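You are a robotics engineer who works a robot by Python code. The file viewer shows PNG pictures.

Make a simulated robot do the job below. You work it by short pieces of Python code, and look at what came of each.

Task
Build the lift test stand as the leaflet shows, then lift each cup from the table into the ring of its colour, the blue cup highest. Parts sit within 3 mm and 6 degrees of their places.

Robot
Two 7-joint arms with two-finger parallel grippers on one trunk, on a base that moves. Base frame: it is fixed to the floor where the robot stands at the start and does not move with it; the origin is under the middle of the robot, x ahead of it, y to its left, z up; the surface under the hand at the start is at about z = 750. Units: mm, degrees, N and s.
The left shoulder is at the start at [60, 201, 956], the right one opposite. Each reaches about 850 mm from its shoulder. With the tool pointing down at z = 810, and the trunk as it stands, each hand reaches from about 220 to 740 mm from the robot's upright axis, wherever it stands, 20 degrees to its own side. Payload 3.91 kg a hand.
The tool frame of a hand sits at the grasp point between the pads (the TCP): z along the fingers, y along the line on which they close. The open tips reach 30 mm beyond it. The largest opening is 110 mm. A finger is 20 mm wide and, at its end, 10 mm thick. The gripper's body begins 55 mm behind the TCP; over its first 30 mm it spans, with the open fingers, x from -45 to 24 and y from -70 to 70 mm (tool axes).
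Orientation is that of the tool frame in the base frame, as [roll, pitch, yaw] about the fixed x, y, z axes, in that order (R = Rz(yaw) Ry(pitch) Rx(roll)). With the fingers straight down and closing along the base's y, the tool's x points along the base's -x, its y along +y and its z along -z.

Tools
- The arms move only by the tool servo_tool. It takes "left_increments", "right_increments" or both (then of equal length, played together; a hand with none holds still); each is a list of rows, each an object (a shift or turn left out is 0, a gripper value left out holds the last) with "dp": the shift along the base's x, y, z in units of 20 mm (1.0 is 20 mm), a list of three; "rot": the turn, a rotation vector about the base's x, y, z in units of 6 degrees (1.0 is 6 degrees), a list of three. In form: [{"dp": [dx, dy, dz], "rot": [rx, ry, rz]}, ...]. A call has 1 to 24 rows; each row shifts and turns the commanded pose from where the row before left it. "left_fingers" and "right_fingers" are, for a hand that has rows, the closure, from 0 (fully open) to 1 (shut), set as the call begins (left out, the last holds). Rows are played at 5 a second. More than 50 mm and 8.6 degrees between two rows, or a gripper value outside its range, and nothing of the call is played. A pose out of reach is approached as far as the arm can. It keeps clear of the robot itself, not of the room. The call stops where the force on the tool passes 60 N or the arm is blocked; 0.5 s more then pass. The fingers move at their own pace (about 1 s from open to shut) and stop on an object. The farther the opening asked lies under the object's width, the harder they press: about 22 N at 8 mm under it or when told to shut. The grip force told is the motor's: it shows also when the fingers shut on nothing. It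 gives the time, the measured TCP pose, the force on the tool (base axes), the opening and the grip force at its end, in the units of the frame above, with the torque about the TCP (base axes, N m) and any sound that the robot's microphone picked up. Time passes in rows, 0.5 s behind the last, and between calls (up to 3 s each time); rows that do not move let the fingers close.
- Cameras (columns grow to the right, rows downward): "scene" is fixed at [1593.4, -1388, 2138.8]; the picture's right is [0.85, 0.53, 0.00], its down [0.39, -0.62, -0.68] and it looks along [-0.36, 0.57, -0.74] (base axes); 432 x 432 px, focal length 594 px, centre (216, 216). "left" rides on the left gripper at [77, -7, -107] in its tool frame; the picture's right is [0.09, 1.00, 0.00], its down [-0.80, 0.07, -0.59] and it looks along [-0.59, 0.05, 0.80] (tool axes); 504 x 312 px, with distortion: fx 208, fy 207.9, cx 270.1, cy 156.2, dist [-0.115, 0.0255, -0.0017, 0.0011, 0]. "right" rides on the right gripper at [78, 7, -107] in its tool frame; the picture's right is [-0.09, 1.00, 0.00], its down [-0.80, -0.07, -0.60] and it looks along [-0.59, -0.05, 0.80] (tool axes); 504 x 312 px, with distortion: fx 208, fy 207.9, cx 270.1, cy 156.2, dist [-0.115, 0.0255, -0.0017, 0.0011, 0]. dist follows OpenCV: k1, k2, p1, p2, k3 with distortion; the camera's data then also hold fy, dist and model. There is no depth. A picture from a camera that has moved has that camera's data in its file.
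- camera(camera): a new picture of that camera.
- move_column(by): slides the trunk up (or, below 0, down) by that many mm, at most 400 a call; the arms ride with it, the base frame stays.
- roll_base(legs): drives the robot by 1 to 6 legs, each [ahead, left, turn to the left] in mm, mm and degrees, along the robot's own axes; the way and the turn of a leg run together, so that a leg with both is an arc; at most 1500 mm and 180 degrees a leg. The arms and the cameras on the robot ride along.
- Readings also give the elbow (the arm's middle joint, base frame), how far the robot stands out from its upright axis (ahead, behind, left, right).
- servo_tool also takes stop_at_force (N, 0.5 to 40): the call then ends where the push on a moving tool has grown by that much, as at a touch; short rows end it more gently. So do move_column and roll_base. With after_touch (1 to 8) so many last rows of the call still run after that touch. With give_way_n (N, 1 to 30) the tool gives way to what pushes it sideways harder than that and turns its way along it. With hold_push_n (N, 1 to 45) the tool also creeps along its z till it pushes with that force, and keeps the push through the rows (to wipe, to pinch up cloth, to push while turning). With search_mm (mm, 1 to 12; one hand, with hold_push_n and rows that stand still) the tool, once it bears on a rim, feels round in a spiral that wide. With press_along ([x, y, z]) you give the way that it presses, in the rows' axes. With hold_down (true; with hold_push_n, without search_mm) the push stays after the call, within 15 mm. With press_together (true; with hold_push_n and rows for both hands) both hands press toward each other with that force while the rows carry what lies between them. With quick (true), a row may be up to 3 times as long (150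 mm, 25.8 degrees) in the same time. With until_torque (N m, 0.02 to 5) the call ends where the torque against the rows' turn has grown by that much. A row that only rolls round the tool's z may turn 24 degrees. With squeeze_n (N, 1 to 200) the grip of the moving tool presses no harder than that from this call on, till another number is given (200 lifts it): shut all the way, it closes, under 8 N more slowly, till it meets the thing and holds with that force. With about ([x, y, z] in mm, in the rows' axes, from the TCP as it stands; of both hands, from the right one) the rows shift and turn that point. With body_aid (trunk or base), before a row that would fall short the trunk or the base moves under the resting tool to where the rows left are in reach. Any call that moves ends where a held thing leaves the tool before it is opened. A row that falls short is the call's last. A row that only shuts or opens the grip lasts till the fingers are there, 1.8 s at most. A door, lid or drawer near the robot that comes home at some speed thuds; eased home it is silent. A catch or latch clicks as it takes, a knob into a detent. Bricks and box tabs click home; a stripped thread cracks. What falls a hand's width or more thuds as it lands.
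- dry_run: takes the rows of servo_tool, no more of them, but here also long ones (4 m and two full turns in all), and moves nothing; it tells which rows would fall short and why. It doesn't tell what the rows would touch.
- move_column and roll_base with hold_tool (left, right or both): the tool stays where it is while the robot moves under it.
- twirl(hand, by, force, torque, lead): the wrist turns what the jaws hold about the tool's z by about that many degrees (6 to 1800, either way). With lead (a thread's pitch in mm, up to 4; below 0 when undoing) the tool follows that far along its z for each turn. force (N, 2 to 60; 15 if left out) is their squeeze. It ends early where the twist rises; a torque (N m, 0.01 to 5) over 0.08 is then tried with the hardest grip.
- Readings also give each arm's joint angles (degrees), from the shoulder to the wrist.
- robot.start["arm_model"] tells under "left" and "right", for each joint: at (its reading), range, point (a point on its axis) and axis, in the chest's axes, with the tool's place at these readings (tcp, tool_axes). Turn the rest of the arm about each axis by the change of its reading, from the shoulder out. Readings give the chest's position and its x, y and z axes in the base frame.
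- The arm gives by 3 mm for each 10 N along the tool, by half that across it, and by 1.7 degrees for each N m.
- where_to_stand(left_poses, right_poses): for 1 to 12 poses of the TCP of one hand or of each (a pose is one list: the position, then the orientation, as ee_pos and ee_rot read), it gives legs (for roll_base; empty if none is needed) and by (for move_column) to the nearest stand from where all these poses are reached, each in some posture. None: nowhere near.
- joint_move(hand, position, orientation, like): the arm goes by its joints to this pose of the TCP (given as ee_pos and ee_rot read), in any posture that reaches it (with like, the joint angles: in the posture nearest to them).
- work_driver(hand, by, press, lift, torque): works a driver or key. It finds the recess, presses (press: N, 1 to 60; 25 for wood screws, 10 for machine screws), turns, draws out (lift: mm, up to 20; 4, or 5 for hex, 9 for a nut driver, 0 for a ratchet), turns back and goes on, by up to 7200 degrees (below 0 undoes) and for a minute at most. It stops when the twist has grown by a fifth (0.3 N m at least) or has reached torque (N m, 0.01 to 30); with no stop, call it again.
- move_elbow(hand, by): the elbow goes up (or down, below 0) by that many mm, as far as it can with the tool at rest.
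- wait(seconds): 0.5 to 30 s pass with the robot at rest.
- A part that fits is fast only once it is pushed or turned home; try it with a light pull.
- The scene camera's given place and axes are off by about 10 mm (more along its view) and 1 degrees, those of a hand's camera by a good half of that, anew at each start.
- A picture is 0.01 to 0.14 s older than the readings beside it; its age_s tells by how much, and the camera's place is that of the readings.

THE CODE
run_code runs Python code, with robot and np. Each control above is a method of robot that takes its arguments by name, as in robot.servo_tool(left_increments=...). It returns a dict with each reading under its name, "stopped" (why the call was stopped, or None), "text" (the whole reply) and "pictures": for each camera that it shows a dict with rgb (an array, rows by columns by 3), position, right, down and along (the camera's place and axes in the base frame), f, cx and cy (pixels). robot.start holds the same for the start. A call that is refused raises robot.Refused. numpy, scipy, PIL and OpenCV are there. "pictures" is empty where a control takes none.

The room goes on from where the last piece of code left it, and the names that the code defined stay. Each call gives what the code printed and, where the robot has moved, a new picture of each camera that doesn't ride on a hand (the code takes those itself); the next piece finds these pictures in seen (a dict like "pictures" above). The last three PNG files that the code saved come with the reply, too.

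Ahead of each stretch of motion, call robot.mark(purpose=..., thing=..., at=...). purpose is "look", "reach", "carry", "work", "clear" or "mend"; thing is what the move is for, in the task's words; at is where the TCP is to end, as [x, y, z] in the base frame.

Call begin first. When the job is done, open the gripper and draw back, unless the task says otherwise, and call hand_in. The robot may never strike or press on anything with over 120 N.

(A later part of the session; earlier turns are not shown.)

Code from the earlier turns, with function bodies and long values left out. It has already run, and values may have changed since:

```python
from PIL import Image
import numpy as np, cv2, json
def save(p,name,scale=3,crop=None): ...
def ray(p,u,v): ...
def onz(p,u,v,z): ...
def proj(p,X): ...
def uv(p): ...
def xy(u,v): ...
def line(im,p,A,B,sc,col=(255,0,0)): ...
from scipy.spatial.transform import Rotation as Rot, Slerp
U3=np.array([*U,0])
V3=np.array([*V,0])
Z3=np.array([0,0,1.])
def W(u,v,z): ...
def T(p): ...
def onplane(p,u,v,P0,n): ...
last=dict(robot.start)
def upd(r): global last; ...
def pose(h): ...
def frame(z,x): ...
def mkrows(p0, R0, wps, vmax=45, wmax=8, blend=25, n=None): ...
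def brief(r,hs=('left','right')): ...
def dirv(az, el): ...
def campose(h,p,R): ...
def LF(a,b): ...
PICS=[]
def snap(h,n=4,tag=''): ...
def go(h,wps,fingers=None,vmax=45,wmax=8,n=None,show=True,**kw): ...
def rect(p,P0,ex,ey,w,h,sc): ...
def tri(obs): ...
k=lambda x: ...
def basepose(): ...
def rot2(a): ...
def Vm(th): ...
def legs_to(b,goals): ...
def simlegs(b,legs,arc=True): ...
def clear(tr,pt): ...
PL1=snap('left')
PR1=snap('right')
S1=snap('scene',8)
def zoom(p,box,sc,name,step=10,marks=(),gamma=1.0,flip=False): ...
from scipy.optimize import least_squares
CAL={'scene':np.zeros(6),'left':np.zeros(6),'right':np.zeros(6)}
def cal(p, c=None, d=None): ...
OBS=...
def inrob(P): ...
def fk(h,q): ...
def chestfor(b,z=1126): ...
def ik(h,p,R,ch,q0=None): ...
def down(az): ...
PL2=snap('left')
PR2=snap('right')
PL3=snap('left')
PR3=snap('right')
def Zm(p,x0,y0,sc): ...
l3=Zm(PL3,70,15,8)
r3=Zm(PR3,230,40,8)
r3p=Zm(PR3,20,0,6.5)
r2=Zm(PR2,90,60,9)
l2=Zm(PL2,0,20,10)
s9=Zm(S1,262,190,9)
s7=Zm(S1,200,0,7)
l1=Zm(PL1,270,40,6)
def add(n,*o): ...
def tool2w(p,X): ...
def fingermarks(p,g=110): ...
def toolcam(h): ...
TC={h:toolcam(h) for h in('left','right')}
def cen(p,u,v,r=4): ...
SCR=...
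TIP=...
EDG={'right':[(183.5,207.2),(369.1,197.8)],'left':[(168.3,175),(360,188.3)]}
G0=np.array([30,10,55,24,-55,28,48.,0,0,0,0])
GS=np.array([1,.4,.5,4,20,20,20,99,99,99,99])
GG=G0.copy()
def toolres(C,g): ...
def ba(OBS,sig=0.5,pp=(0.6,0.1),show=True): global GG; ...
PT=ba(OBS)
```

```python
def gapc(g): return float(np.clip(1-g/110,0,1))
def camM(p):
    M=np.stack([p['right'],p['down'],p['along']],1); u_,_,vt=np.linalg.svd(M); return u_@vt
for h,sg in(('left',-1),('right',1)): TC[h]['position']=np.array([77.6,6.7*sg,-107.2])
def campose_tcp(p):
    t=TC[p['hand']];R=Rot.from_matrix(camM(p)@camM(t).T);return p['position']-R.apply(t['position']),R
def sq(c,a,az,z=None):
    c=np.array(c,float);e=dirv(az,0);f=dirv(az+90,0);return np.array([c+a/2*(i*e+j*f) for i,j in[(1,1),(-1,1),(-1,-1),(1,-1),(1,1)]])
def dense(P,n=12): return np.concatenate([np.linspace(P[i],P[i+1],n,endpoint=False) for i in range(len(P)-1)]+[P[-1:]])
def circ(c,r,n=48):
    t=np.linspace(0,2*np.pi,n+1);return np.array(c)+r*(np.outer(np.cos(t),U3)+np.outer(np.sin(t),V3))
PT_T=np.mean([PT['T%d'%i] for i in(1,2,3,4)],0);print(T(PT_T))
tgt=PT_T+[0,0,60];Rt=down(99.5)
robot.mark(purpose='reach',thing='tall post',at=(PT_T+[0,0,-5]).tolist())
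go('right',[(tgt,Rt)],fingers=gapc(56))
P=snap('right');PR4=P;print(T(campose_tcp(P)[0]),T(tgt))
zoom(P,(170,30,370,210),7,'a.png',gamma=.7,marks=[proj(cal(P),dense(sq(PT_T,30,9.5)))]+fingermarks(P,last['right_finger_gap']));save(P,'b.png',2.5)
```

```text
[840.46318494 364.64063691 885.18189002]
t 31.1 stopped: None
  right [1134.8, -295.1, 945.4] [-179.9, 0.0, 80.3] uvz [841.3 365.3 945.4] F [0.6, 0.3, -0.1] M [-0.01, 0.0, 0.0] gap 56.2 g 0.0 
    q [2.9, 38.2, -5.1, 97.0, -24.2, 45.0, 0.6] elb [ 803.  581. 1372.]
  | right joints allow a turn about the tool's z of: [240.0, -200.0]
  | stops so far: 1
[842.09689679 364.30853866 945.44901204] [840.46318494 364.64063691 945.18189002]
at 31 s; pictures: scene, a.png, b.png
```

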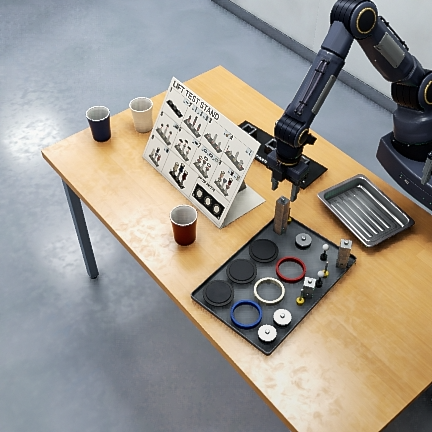

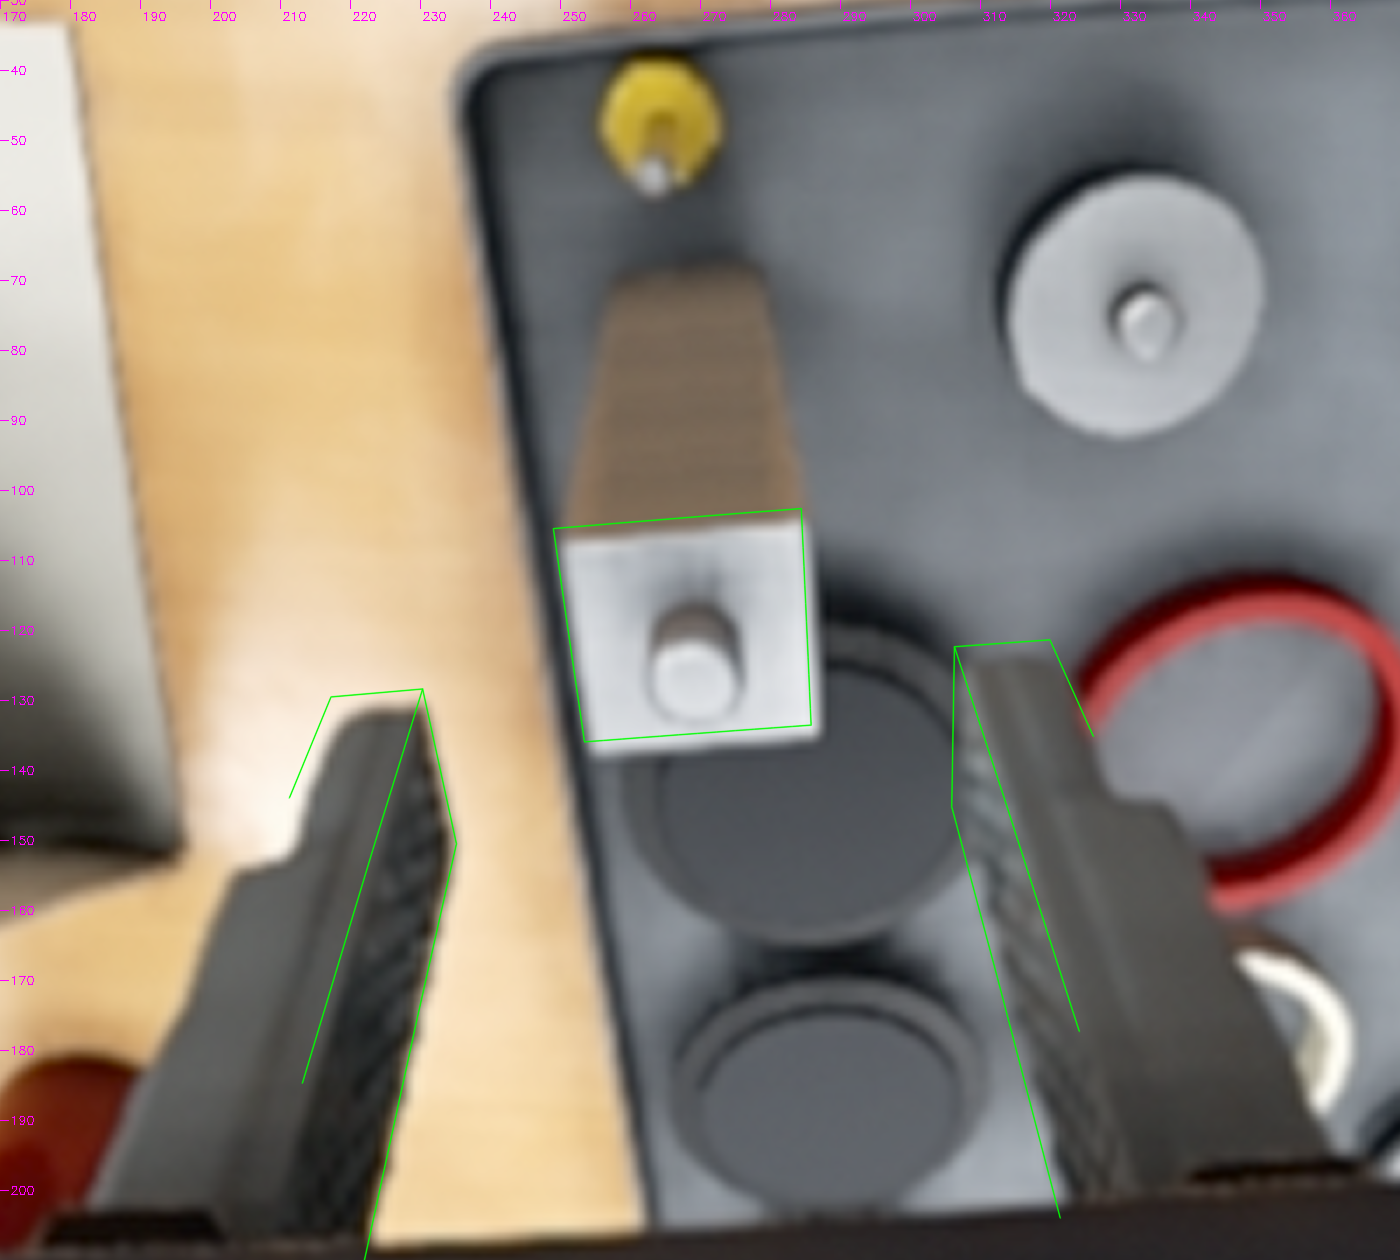

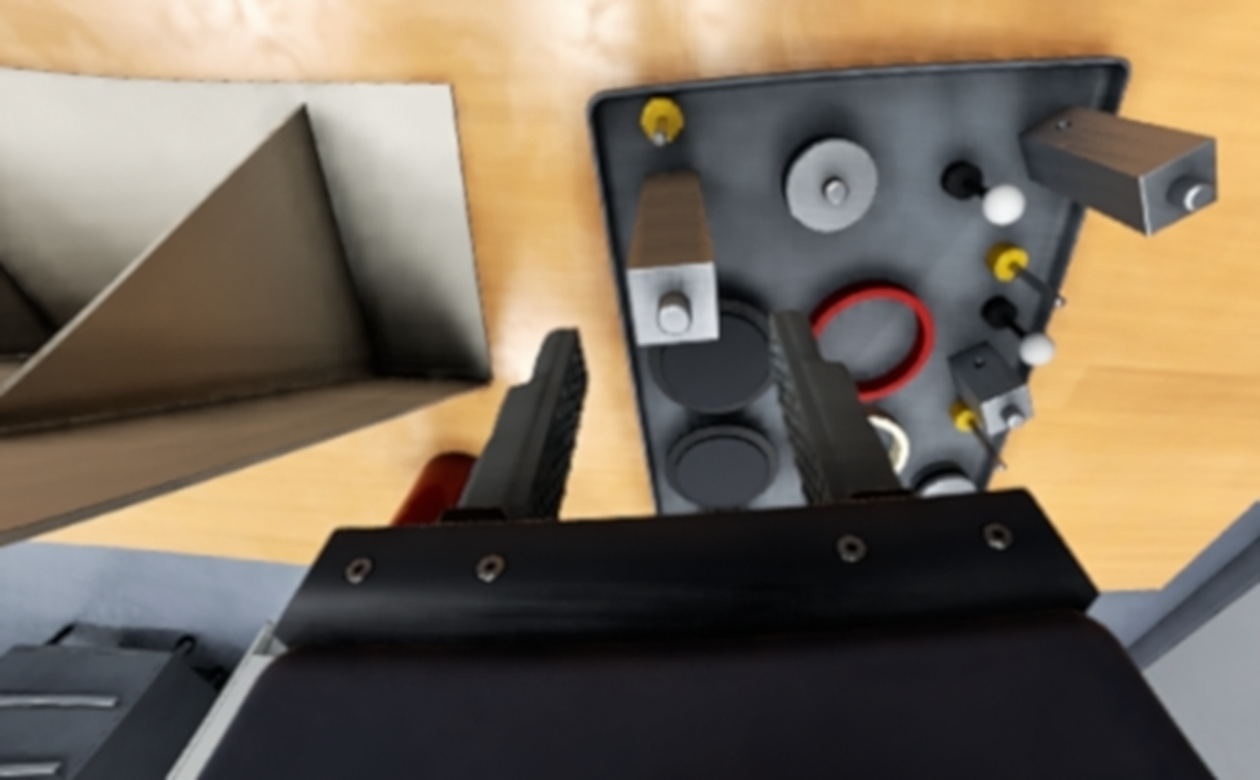

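```python
from scipy.ndimage import map_coordinates, gaussian_filter
for p in PICS:
    if p['hand']!='scene':
        a,R_=campose_tcp(p);print(p['id'],p['hand'],(a-p['tcp']).round(2),(R_*p['R'].inv()).as_rotvec(degrees=True).round(2))
print('moved',campose_tcp(PR4)[0]-campose_tcp(PR3)[0],'cmd',tgt-PR3['tcp'])
def edges(p,q,nrm,rad=3,pol=0,ch=None):
    # strongest edge along each normal; pol=+1: brighter against the normal (inside)
    im=p['rgb'].astype(float)
    if ch is not None: im=(im@np.array(ch,float))[...,None]
    t=np.arange(-rad-.5,rad+.51,.125);Q=q[:,None,:]+t[None,:,None]*nrm[:,None,:]
    key='sp'+str(ch)
    if key not in p:
        from scipy.ndimage import spline_filter
        p[key]=[spline_filter(gaussian_filter(im[...,k],.5),3) for k in range(im.shape[2])]
    v=np.stack([map_coordinates(s_,[Q[...,1],Q[...,0]],order=3,prefilter=False,mode='nearest') for s_ in p[key]],-1)
    d=(v[:,8:]-v[:,:-8]);tt=t[4:-4]
    g=np.linalg.norm(d,axis=2) if pol==0 else -pol*d.sum(2)/np.sqrt(d.shape[2])
    i=g.argmax(1);ok=(i>0)&(i<len(tt)-1);return tt[i],g.max(1)*ok
def fitcurve(items,x0,rad=(4,2.5,1.5),thr=6,prior=None,show=True):
    # items: (picture, camera, f(x)->list of 3D polylines, polarity, channel, mask)
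    x=np.array(x0,float);xi=x.copy()
    for r_ in rad:
        meas=[]
        for it in items:
            p,c,f=it[:3];pol=it[3] if len(it)>3 else 0;ch=it[4] if len(it)>4 else None;mask=it[5] if len(it)>5 else None
            qs=[proj(c,L) for L in f(x)];cc=np.concatenate(qs).mean(0);q=np.concatenate(qs)
            tg=np.concatenate([np.gradient(a,axis=0) for a in qs]);n=np.stack([tg[:,1],-tg[:,0]],1);n/=np.linalg.norm(n,axis=1)[:,None]+1e-9
            n*=np.sign(((q-cc)*n).sum(1)+1e-9)[:,None]
            t,g=edges(p,q,n,r_,pol,ch);ok=(g>thr)&(q[:,0]>1)&(q[:,1]>1)&(q[:,0]<p['rgb'].shape[1]-2)
            if mask is not None: ok&=mask(q)
            meas.append((c,f,q+t[:,None]*n,n,ok))
        def res(x):
            r=[(((proj(c,np.concatenate(f(x)))-m)*n).sum(1))[ok] for c,f,m,n,ok in meas]
            if prior is not None: r.append((x-xi)/np.array(prior)*.5)
            return np.concatenate(r)
        s=least_squares(res,x,loss='soft_l1',f_scale=.3);x=s.x
    if show: print('fit',x.round(2),'n',[int(m[4].sum()) for m in meas],'med',np.median(np.abs(s.fun)).round(2))
    return x
def sqsides(c,a,az,n=10,m=.15):
    C=sq(c,a,az);t=np.linspace(m,1-m,n)[:,None];return [C[i]+(C[i+1]-C[i])*t for i in range(4)]
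x=fitcurve([(PR4,cal(PR4),lambda x:sqsides(W(*x[:2],885),x[2],x[3]),1)],[840.5,364.6,30,9.5])
x=fitcurve([(p,cal(p),lambda x:sqsides(W(*x[:3]),x[3],x[4]),1) for p in(PR4,PR3,PL3,S1)],[840.5,364.6,885,30,9.5],rad=(2.5,1.5))
```

```text
0 left [1.07 0.74 0.67] [-0.07  0.01 -0.02]
1 right [-0.61 -0.91  1.31] [-0.12 -0.03  0.1 ]
2 right [-0.55  0.18 -0.95] [-0.03  0.13 -0.05]
3 right [-1.07  0.48  0.38] [-0.06  0.08  0.01]
4 left [0.05 0.37 0.35] [-0.   -0.03  0.02]
5 right [-0.53  0.83 -1.14] [-0.07  0.06  0.04]
7 left [-0.37  0.28  0.64] [0.01 0.   0.02]
8 right [-0.73  0.99 -1.11] [-0.02 -0.    0.04]
10 left [ 0.62  1.18 -0.5 ] [-0.04 -0.03 -0.02]
11 right [ 0.4  -0.22 -0.87] [-0.07 -0.05 -0.06]
13 right [ 0.44 -1.23  0.05] [ 0.1  -0.09 -0.04]
moved [ -56.16452016  -94.50793653 -193.28092452] cmd [ -57.19090586  -93.87062646 -194.41810998]
fit [841.51 362.82  30.34   9.98] n [40] med 0.1
fit [841.3  363.66 886.    30.05  10.23] n [40, 40, 39, 37] med 0.38
at 31 s; pictures: none, as the robot has not moved
```

```python
EST={}
def reading(h): return np.array(last[h+'_ee_pos'],float),Rot.from_euler('xyz',last[h+'_ee_rot'],degrees=True)
def pose(h): return EST[h][:2] if h in EST else reading(h)
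def fuse(h,p,R,w):
    p0,R0=pose(h); EST[h]=(p0+(p-p0)*w,Rot.from_rotvec((R*R0.inv()).as_rotvec()*w)*R0)
def setcam(p,tcp,R):
    t=TC[p['hand']];p['tcp'],p['R']=tcp,R;p['position']=tcp+R.apply(t['position']);p['right'],p['down'],p['along']=R.apply(camM(t).T)
for p in PICS:
    if p['hand']!='scene' and 'fixed' not in p:
        a,R_=campose_tcp(p);setcam(p,(a+p['tcp'])/2,Rot.from_rotvec((R_*p['R'].inv()).as_rotvec()*.5)*p['R']);p['fixed']=1
EST['right']=(PR4['tcp'],PR4['R']);EST['left']=(PL3['tcp'],PL3['R']);FRESH={'left':False,'right':False}
def snap(h,n=4,tag=''):
    ps=[robot.camera(camera=h) for i in range(n)]
    p=dict(ps[-1]['pictures'][h]); p['rgb']=np.mean([q['pictures'][h]['rgb'].astype(float) for q in ps],0).round().astype(np.uint8)
    p['hand']=h;p['tag']=tag;p['id']=len(PICS);p['fixed']=1
    if h!='scene':
        a,R_=campose_tcp(p);p['raw']=(a,reading(h)[0]);p['gap']=last[h+'_finger_gap']
        if FRESH[h]: fuse(h,a,R_,.3);FRESH[h]=False
        setcam(p,*pose(h))
    PICS.append(p); return p
def after(h,res,pred,w=.4):
    rp,rR=reading(h)
    if pred is None or res['stopped'] or np.linalg.norm(rp-pred[0])>3: EST[h]=(rp,rR)
    else: EST[h]=pred;fuse(h,rp,rR,w)
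    FRESH[h]=True
def endof(p,R,rows):
    for r_ in rows: p=p+20*np.array(r_.get('dp',[0,0,0]));R=Rot.from_rotvec(6*np.array(r_.get('rot',[0,0,0.])),degrees=True)*R
    return p,R
def play(show=True,**kw):
    st={h:pose(h) for h in('left','right') if h+'_increments' in kw}
    res=upd(robot.servo_tool(**kw))
    for h in st:
        pr=endof(*st[h],kw[h+'_increments']);d=np.linalg.norm(pr[0]-st[h][0])
        after(h,res,None if('hold_push_n' in kw or 'give_way_n' in kw or 'about' in kw) else pr,.45 if d>80 else .25)
        if show: print('  off',(reading(h)[0]-pr[0]).round(1),end='')
    if show: brief(res,tuple(st))
    return res
def go(h,wps,fingers=None,vmax=45,wmax=8,n=None,show=True,tail=0,**kw):
    rows=mkrows(*pose(h),wps,vmax,wmax,n=n)+[{'dp':[0,0,0]}]*tail
    while rows:
        a={h+'_increments':rows[:24]}; rows=rows[24:]
        if fingers is not None: a[h+'_fingers']=fingers
        res=play(show=show,**a,**kw)
        if res['stopped']: break
    return res
def grip(h,g,n=1,**kw): return play(**{h+'_increments':[{'dp':[0,0,0]}]*n,h+'_fingers':gapc(g)},**kw)
x=fitcurve([(PR4,cal(PR4),lambda x:sqsides(W(*x[:2],885.5),x[2],x[3]),1)],[840.5,364.6,30,9.5])
gp=W(x[0],x[1],880);Rt=down(90+x[3])
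go('right',[(gp,Rt)],vmax=25)
grip('right',0)
P=snap('right');PR5=P
zoom(P,(170,60,370,220),7,'a.png',gamma=.7,marks=[proj(cal(P),dense(sq(W(x[0],x[1],z),30,x[3]))) for z in(755.5,)]+fingermarks(P,30))
```

```text
fit [841.04 363.5   30.25  10.07] n [40] med 0.09
  off [-1.8 -0.1 -0.5]t 33.1 stopped: None
  right [1132.2, -296.8, 879.5] [-180.0, 0.0, 80.3] uvz [839.4 362.9 879.5] F [0.1, -0.7, 0.7] M [0.03, -0.02, 0.03] gap 56.2 g 0.1 
    q [4.7, 46.9, -6.7, 96.3, -25.7, 36.4, 1.7] elb [ 804.  548. 1334.]
  | right joints allow a turn about the tool's z of: [240.0, -200.0]
  | stops so far: 1
  off [-1.8 -0.2  0. ]t 34.1 stopped: None
  right [1131.7, -297.0, 879.9] [179.6, 0.2, 80.3] uvz [839.  362.5 879.9] F [0.9, 0.1, 0.6] M [-0.02, 0.04, -0.02] gap 29.9 g 22.5 
    q [5.1, 46.8, -6.4, 96.3, -25.5, 36.3, 1.2] elb [ 803.  549. 1335.]
  | right joints allow a turn about the tool's z of: [240.0, -200.0]
  | stops so far: 1
at 34 s; pictures: scene, a.png
```

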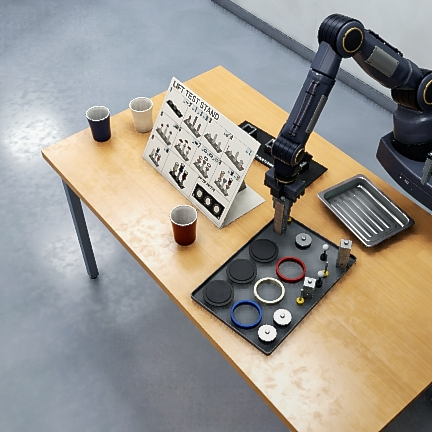

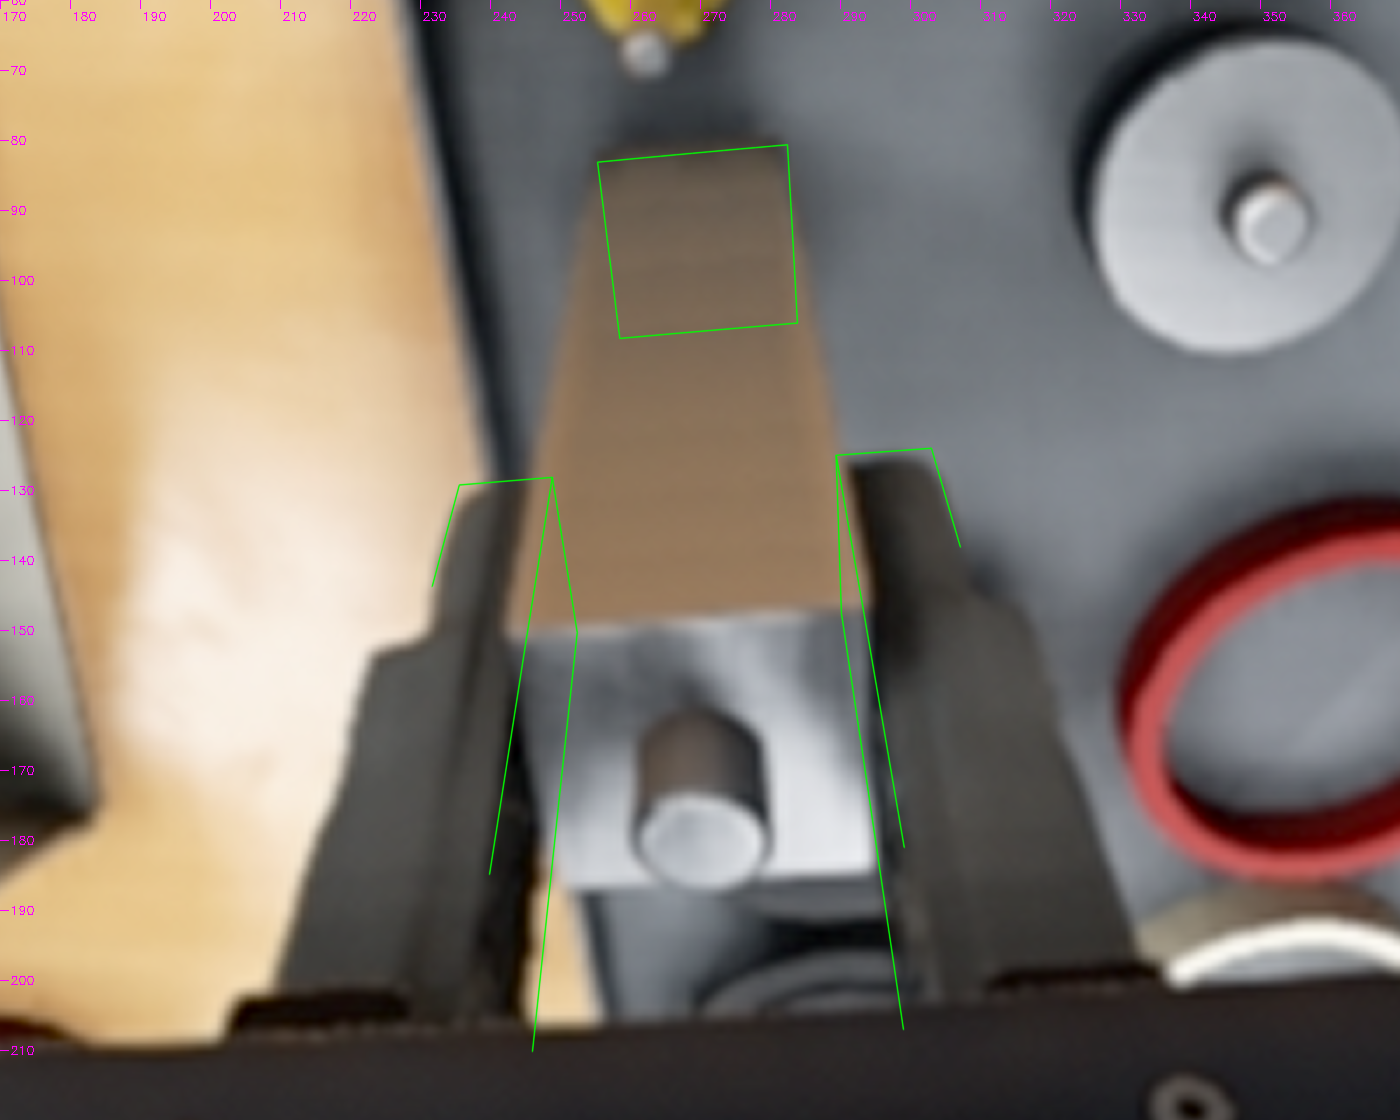

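```python
def quadpts(a,b,c_,d,st=8):
    n=int(np.linalg.norm(b-a)/st)+2;m=int(np.linalg.norm(d-a)/st)+2;s_,t=np.meshgrid(np.linspace(0,1,n),np.linspace(0,1,m));s_=s_.reshape(-1,1);t=t.reshape(-1,1)
    return (a*(1-s_)+b*s_)*(1-t)+(d*(1-s_)+c_*s_)*t
def cylpts(u,v,z0,z1,r): return np.concatenate([circ(W(u,v,z),r,max(6,int(r))) for z in np.linspace(z0,z1,max(2,int((z1-z0)/6)+1))]+[circ(W(u,v,z1),r/2,8)])
def boxpts(u,v,z0,z1,a,az): return np.concatenate([dense(sq(W(u,v,z),a,az),max(2,int(a/6))) for z in np.linspace(z0,z1,int((z1-z0)/6)+2)])
rib1=onz(cal(PR3),20+481/6.5,694/6.5,750);rib2=onz(cal(PR3),20+1039/6.5,610/6.5,750);print(T(rib1),T(rib2))
rt=onplane(cal(PR3),125/2.5,426/2.5,rib1,U3);print(T(rt))
OB={'leaf':quadpts(W(301,221,749),W(721,227,749),W(721,376,1013),W(301,370,1013))}
for i,rb in enumerate((rib1,rib2)):
    u_=T(rb)[0];OB['rib%d'%i]=quadpts(W(u_,225,750),rb,W(u_,355,980),W(u_,354,980))
SOCK={k_:T(PT[k_]) for k_ in('s1','s2','s3')}
for k_,p_ in SOCK.items(): OB[k_]=boxpts(*p_[:2],754,792,46,8)
OB['M']=boxpts(1047,419,755,854,30,40);OB['S']=boxpts(1060,271,755,814,30,36)
for k_ in('p1','p2','p3'): q=T(PT[k_+'t']);OB[k_]=np.r_[cylpts(q[0],q[1],755,765,12),cylpts(q[0],q[1],765,815,3)]
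for k_ in('b1','b2'): q=T(PT[k_]);OB[k_]=cylpts(q[0],q[1],755,815,11)
OB['red']=cylpts(684,121,749,848,38);OB['white']=cylpts(171,309,749,848,38);OB['blue']=cylpts(119,169,749,848,38)
OB['pan']=dense(np.array([W(818,535,790),W(838,728,790),W(1095,700,790),W(1072,505,790),W(818,535,790)]),25)
def sdbox(X,lo,hi):
    lo,hi=np.array(lo,float),np.array(hi,float);q=np.abs(X-(lo+hi)/2)-(hi-lo)/2;return np.linalg.norm(np.maximum(q,0),axis=1)+np.minimum(q.max(1),0)
def handdist(X,gap):
    g=gap/2;Y=X.copy();Y[:,1]=np.abs(Y[:,1])
    d={'fing':np.minimum(sdbox(Y,[-10,g,8],[10,g+10,30]),sdbox(Y,[-11,g,-55],[11,g+17,8])),
       'body':np.minimum(sdbox(X,[-26,-72,-125],[26,72,-55]),sdbox(X,[-45,-25,-110],[0,25,-55])),
       'cam':np.linalg.norm(X-[86,0,-118],axis=1)-28,
       'wrist':np.hypot(np.maximum(np.hypot(X[:,0],X[:,1])-58,0),np.maximum(np.abs(X[:,2]+195)-65,0))}
    return d
def check(h,wps,gap,held=None,skip=(),start=None,lim=40):
    p,R=start or pose(h);rows=mkrows(p,R,wps,20,5);best={}
    for r_ in [{}]+rows:
        p,R=endof(p,R,[r_])
        for k_,X in OB.items():
            if k_ in skip: continue
            Xt=R.inv().apply(X-p);d=handdist(Xt,gap)
            if held is not None: d['held']=sdbox(Xt,*held)
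            for a,v in d.items():
                if v.min()<best.get((k_,a),(1e9,))[0]: best[(k_,a)]=(round(float(v.min())),T(p).round().tolist())
    print('clearance',{k_:v for k_,v in sorted(best.items(),key=lambda t:t[1][0]) if v[0]<lim})
def dry(h,wps):
    t=robot.dry_run(**{h+'_increments':mkrows(*pose(h),wps,n=min(24,len(mkrows(*pose(h),wps))))})['text'];print('dry:',t);return t.startswith('every row')
p0,R0=pose('right');s2=SOCK['s2']
wps=[(p0+[0,0,75],R0),(W(825,470,968),down(80)),(W(740,550,965),down(45)),(W(600,583,950),down(12)),(W(s2[0],s2[1],932),down(8))]
check('right',wps,30,held=([-15,-15,-5],[15,15,125]))
if dry('right',wps):
    robot.mark(purpose='carry',thing='tall post',at=W(s2[0],s2[1],880).tolist())
    go('right',wps)
    P=snap('right');PR6=P
    zoom(P,(200,40,350,200),8,'a.png',gamma=.6,marks=[proj(cal(P),dense(sq(W(s2[0],s2[1],791.5),a,8))) for a in(46,)]);save(P,'b.png',2.5)
```

```text
[381.416544   400.11254912 750.        ] [634.8777599  404.58417522 750.        ]
[381.416544   338.72129727 944.70530504]
clearance {('s2', 'held'): (17, [567.0, 583.0, 932.0]), ('p1', 'held'): (19, [836.0, 396.0, 959.0]), ('s3', 'held'): (38, [642.0, 573.0, 955.0])}
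dry: every row is in reach
  off [ 1.1 -1.1 -0.8]t 38.2 stopped: None
  right [949.5, -0.4, 931.2] [179.9, 0.0, -11.1] uvz [568.8 582.  931.2] F [-0.4, 0.4, -3.9] M [0.01, 0.01, 0.0] gap 29.9 g 21.9 
    q [33.2, 24.2, -28.6, 105.1, 1.5, 36.0, 22.4] elb [ 726.  677. 1390.]
  | right joints allow a turn about the tool's z of: [200.0, -240.0]
  | stops so far: 1
at 38 s; pictures: scene, a.png, b.png
```

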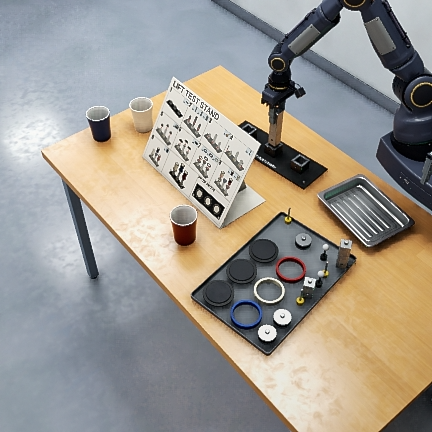

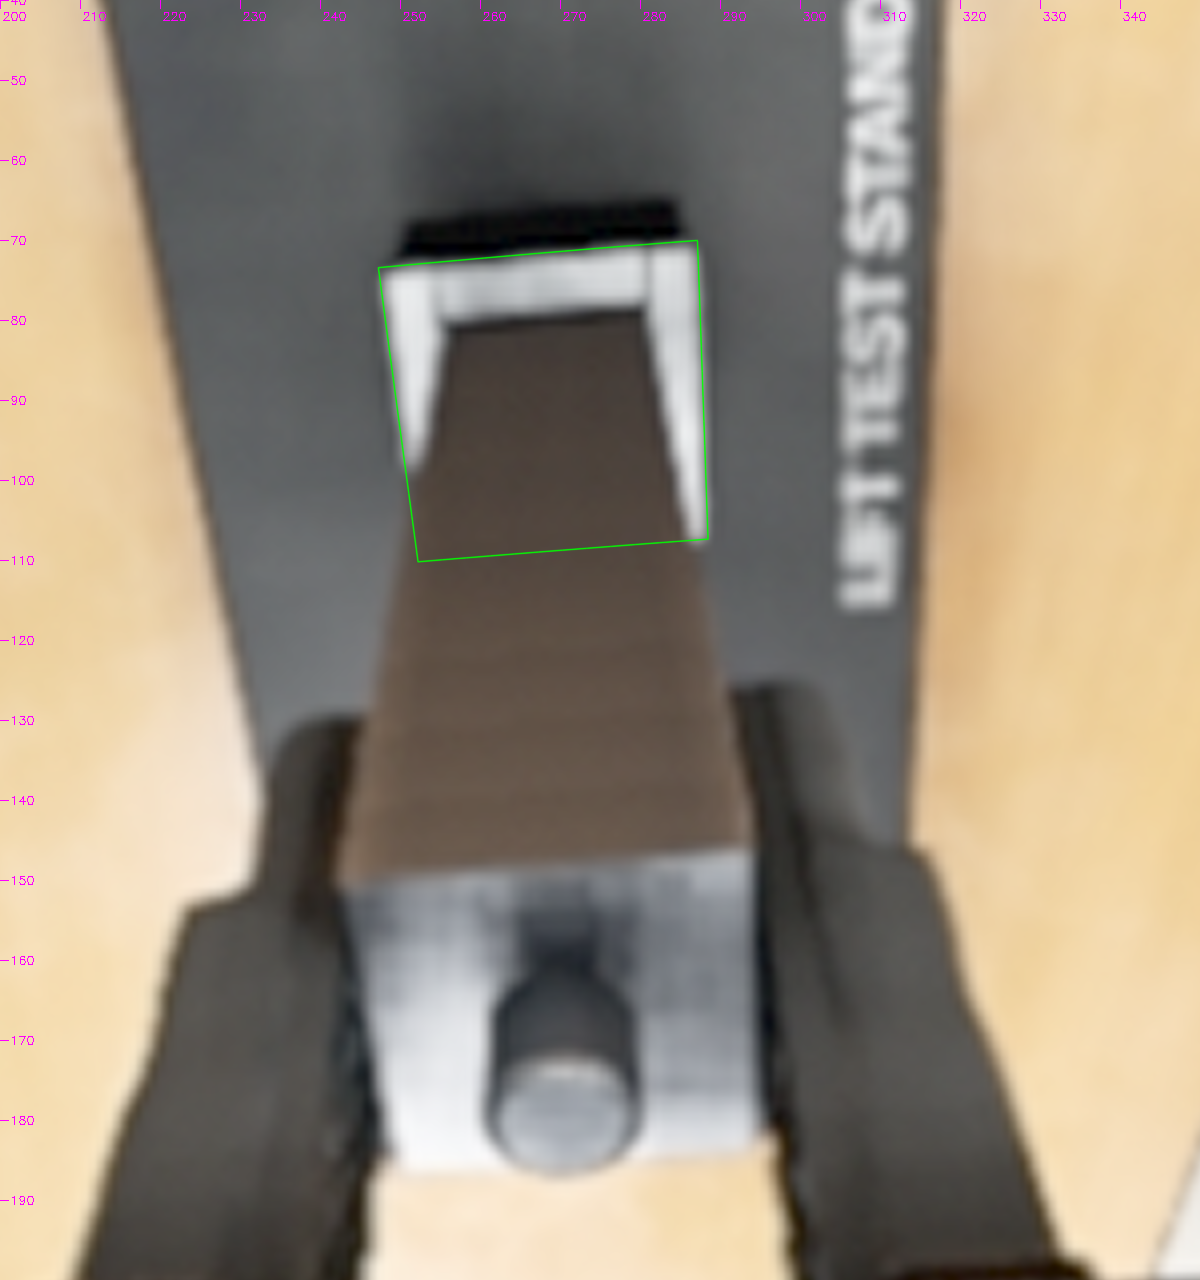

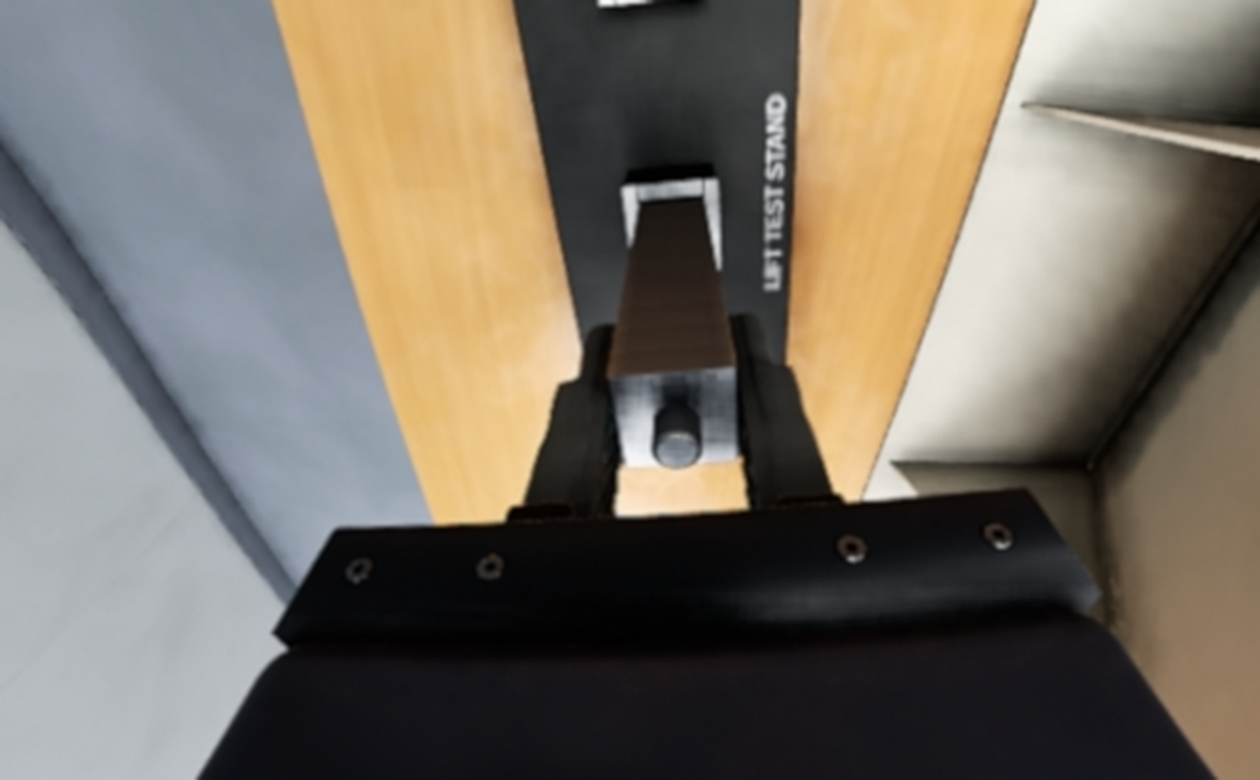

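```python
def seg(a,b,n=10): return np.linspace(np.array(a,float),np.array(b,float),n)
def postT(x,L,vis=.7):  # in tool frame: top centre x,y,z, lean in x per length, lean in y
    c=np.array(x[:3]);ax=np.array([x[3]/L,x[4]/L,1]);P=lambda a,b,t:c+[a,b,0]+ax*t
    return [seg(P(15,-11,0),P(15,11,0)),seg(P(-15,-13,0),P(-15,-8,0),4),seg(P(-15,8,0),P(-15,13,0),4),seg(P(15,-15,L*vis),P(15,-15,L-4)),seg(P(15,15,L*vis),P(15,15,L-4)),seg(P(15,-11,L),P(15,11,L)),seg(P(15,-15,2),P(15,-15,14),5),seg(P(15,15,2),P(15,15,14),5)]
tc=cal(TC['right'])
xp=fitcurve([(P,tc,lambda x:postT(x,130))],[0,0,-5,0,0],rad=(3,2,1.5),prior=[3,1,1,3,.5])
def PF(c,az): 
    e=dirv(az,0);f=dirv(az+90,0);return lambda a,b,z=0:np.array(c)+a*e+b*f+z*Z3
def sockm(x,z=791.5):
    F=PF(W(x[0],x[1],z),x[3]);h=x[2]/2
    return [seg(F(h,-18),F(h,18)),seg(F(h-3,h),F(0,h)),seg(F(h-3,-h),F(-10,-h))]
def platem(x):
    F=PF(W(x[0],x[1],754.3),x[3]);return [seg(F(-20,x[4]),F(90,x[4]),15),seg(F(-20,-x[5]),F(90,-x[5]),15)]
xs=fitcurve([(P,cal(P),sockm,1),(P,cal(P),platem,-1)],[567.4,582.6,46,8,64,64],rad=(3,2,1.5))
bot=tool2w(P,[xp[0]+xp[3],xp[1]+xp[4],xp[2]+130]);print('bottom',T(bot),'top',T(tool2w(P,xp[:3])),'tool az',np.degrees(np.arctan2(*T(P['R'].apply([1,0,0])+W(0,0,0))[1::-1])))
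zoom(P,(230,55,310,195),9,'a.png',gamma=.6,marks=[proj(tc,L) for L in postT(xp,130)]+[proj(cal(P),L) for L in sockm(xs)+platem(xs)])
```

```text
fit [ 0.56 -0.12 -6.64 -1.97 -0.35] n [48] med 0.13
fit [567.22 582.41  45.05   7.83  65.59  65.54] n [30, 30] med 0.09
bottom [566.35366659 581.93856048 808.44865963] top [568.39008363 582.02979495 938.44814747] tool az 8.201303658393865
at 38 s; pictures: a.png
```

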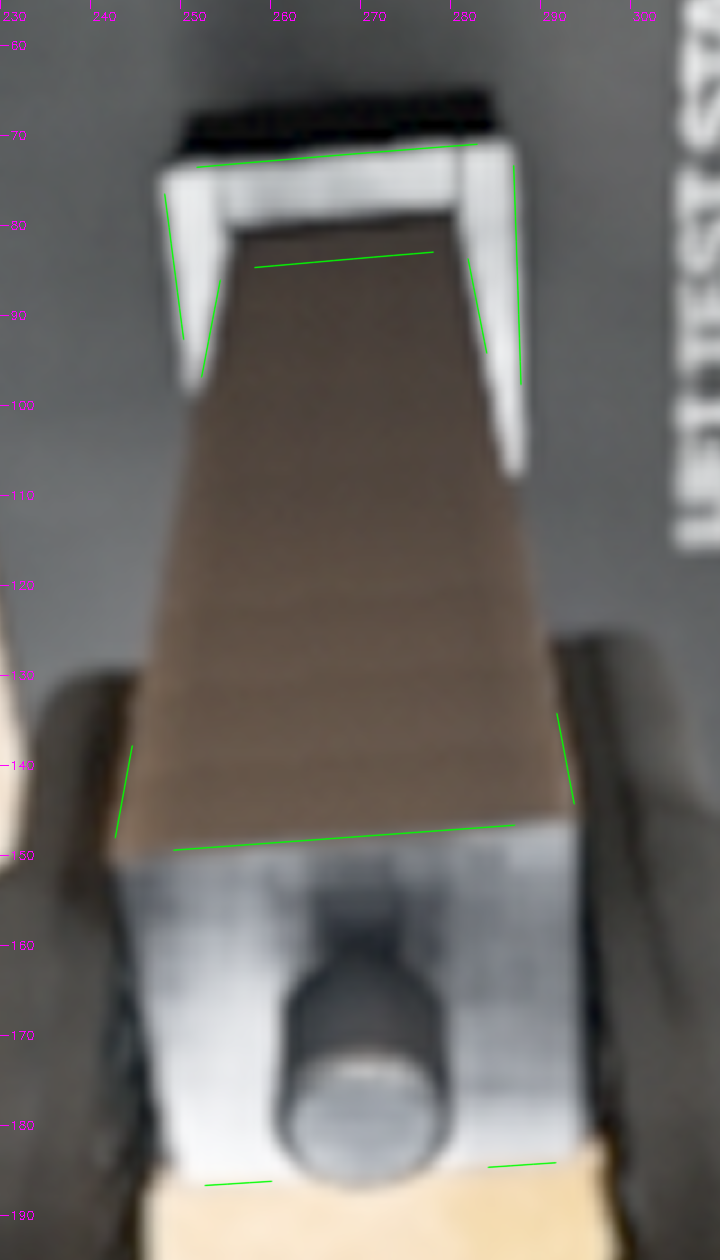

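```python
print(P['rgb'][76:88,262:274].mean(1).round().astype(int).tolist())
print(PR5['rgb'][76:88,262:274].mean(1).round().astype(int).tolist())
print([proj(tc,[15+d,0,123.4])[0].round(1).tolist() for d in(0,1,2)])
```

```text
[[158, 163, 167], [148, 152, 155], [113, 116, 119], [57, 58, 60], [16, 16, 16], [20, 17, 15], [26, 22, 19], [27, 22, 20], [28, 22, 20], [28, 23, 20], [29, 24, 20], [30, 24, 20]]
[[28, 32, 35], [27, 30, 33], [25, 28, 30], [25, 26, 28], [29, 28, 27], [36, 32, 29], [44, 38, 32], [52, 44, 37], [57, 49, 40], [62, 53, 43], [67, 56, 45], [70, 59, 47]]
[[268.5, 82.5], [268.4, 81.6], [268.3, 80.7]]
at 38 s; pictures: none, as the robot has not moved
```

```python
bot=tool2w(P,[1.2,-.3,123.4]);d=W(xs[0],xs[1],0)-bot;d[2]=0;print(d)
p0,R0=pose('right');Rp=down(7.9)
r_=go('right',[(p0+d+[0,0,-10],Rp)],n=2)
r_=go('right',[(p0+d+[0,0,-58],Rp)],vmax=5,stop_at_force=6)
```

```text
[-1.55641151  0.83401997  0.        ]
  off [-1.1  0.1  0.6]t 39.1 stopped: None
  right [945.9, 0.7, 922.4] [-180.0, 0.1, -11.5] uvz [565.  581.8 922.4] F [-0.4, -0.6, -3.2] M [-0.05, 0.02, 0.01] gap 29.9 g 22.2 
    q [34.5, 25.8, -28.0, 104.8, 2.6, 34.7, 21.7] elb [ 721.  671. 1383.]
  | right joints allow a turn about the tool's z of: [200.0, -240.0]
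  | stops so far: 1
  off [ 0.5  1.9 11. ]t 41.6 stopped: stopped in row 10 (right hand): the force on the tool changed by as much as was asked; the commanded pose now lies on the row's line, as far along as the tool got
  right [947.5, 2.5, 884.8] [180.0, -0.1, -11.5] uvz [565.9 584.  884.8] F [-0.1, 0.0, -2.6] M [-0.03, -0.09, 0.01] gap 29.9 g 21.9 
    q [37.7, 30.8, -25.7, 104.4, 5.0, 30.2, 19.7] elb [ 706.  656. 1359.]
  | right joints allow a turn about the tool's z of: [200.0, -240.0]
  | stops so far: 1
  | stopped in row 10 (right hand): the force on the tool changed by as much as was asked; the commanded pose now lies on the row's line, as far along as the tool got
at 42 s; pictures: scene
```

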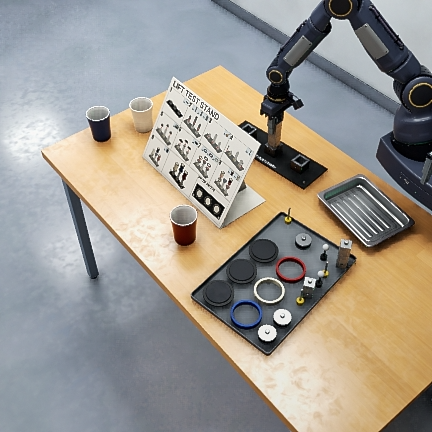

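```python
r_=play(right_increments=[{'dp':[0,0,0]}]*4,hold_push_n=10)
P=snap('right');PR7=P;print(T(P['tcp']))
zoom(P,(200,40,350,200),8,'a.png',gamma=.6,marks=[proj(cal(P),dense(sq(W(xs[0],xs[1],791.5),45,7.85)))])
```

```text
off [0.  0.2 0. ]t 42.6 stopped: None
  right [947.5, 2.7, 884.8] [180.0, -0.1, -11.4] uvz [565.9 584.2 884.8] F [2.4, -0.7, 6.4] M [-0.04, -0.12, 0.02] gap 29.9 g 22.4 
    q [38.0, 31.0, -25.5, 104.2, 5.2, 30.2, 19.4] elb [ 706.  659. 1364.]
  | right joints allow a turn about the tool's z of: [200.0, -240.0]
  | stops so far: 1
[566.01554592 583.5031977  885.24119704]
at 43 s; pictures: scene, a.png
```

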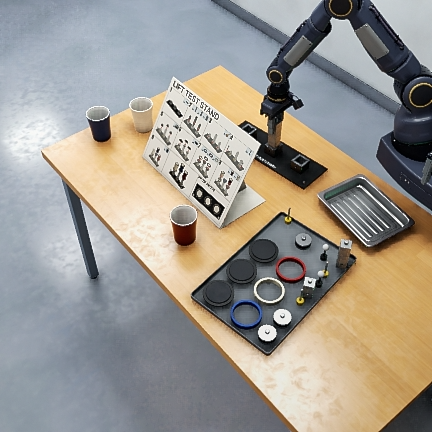

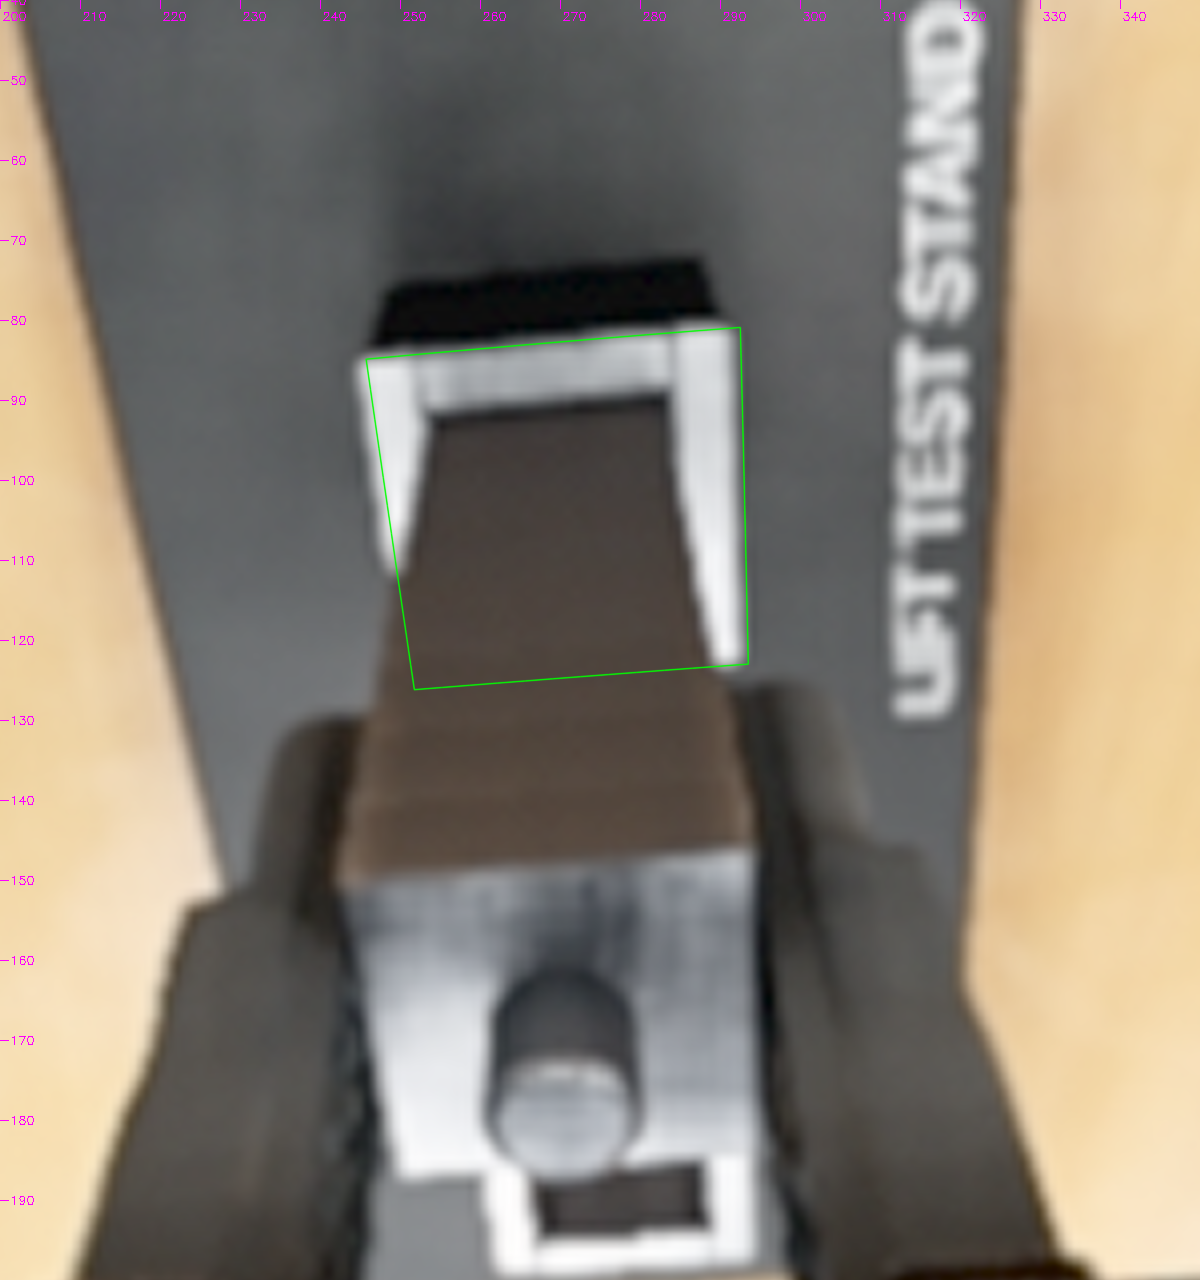

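```python
n98=dirv(97.9,0)
for k_,(x_,y_) in{'s3':(666,1168),'s2':(484,1055)}.items(): print(k_,T(onplane(cal(S1),200+x_/7,y_/7,W(*SOCK[k_])-22.5*n98,n98)).round(1))
print('s3 back',T(onplane(cal(PL1),270+824/6,40+552/6,W(*SOCK['s3'])+22.5*n98,n98)).round(1),T(onplane(cal(PR2),90+982/9,60+355/9,W(*SOCK['s3'])+22.5*n98,n98)).round(1))
n=dirv(10,0);print('tall hole',T(onplane(cal(PL3),70+408/8,15+381/8,PT_T+15*n,n)).round(1),T(onplane(cal(S1),262+189/9,190+343/9,PT_T+15*n,n)).round(1))
n=dirv(130,0);print('mid hole',T(onplane(cal(PR4),1064/2.5-.5,125/2.5-.5,PT['stM']+15*n,n)).round(1))
zoom(PR4,(370,25,500,200),8,'a.png',gamma=.6)
```

```text
s3 [684.6 576.2 775.8]
s2 [572.7 560.6 776.4]
s3 back [680.9 621.1 773.6] [680.3 621.  777.4]
tall hole [855.3 367.1 771.1] [855.7 364.7 774.7]
mid hole [1036.9  430.2  773.8]
at 43 s; pictures: a.png
```

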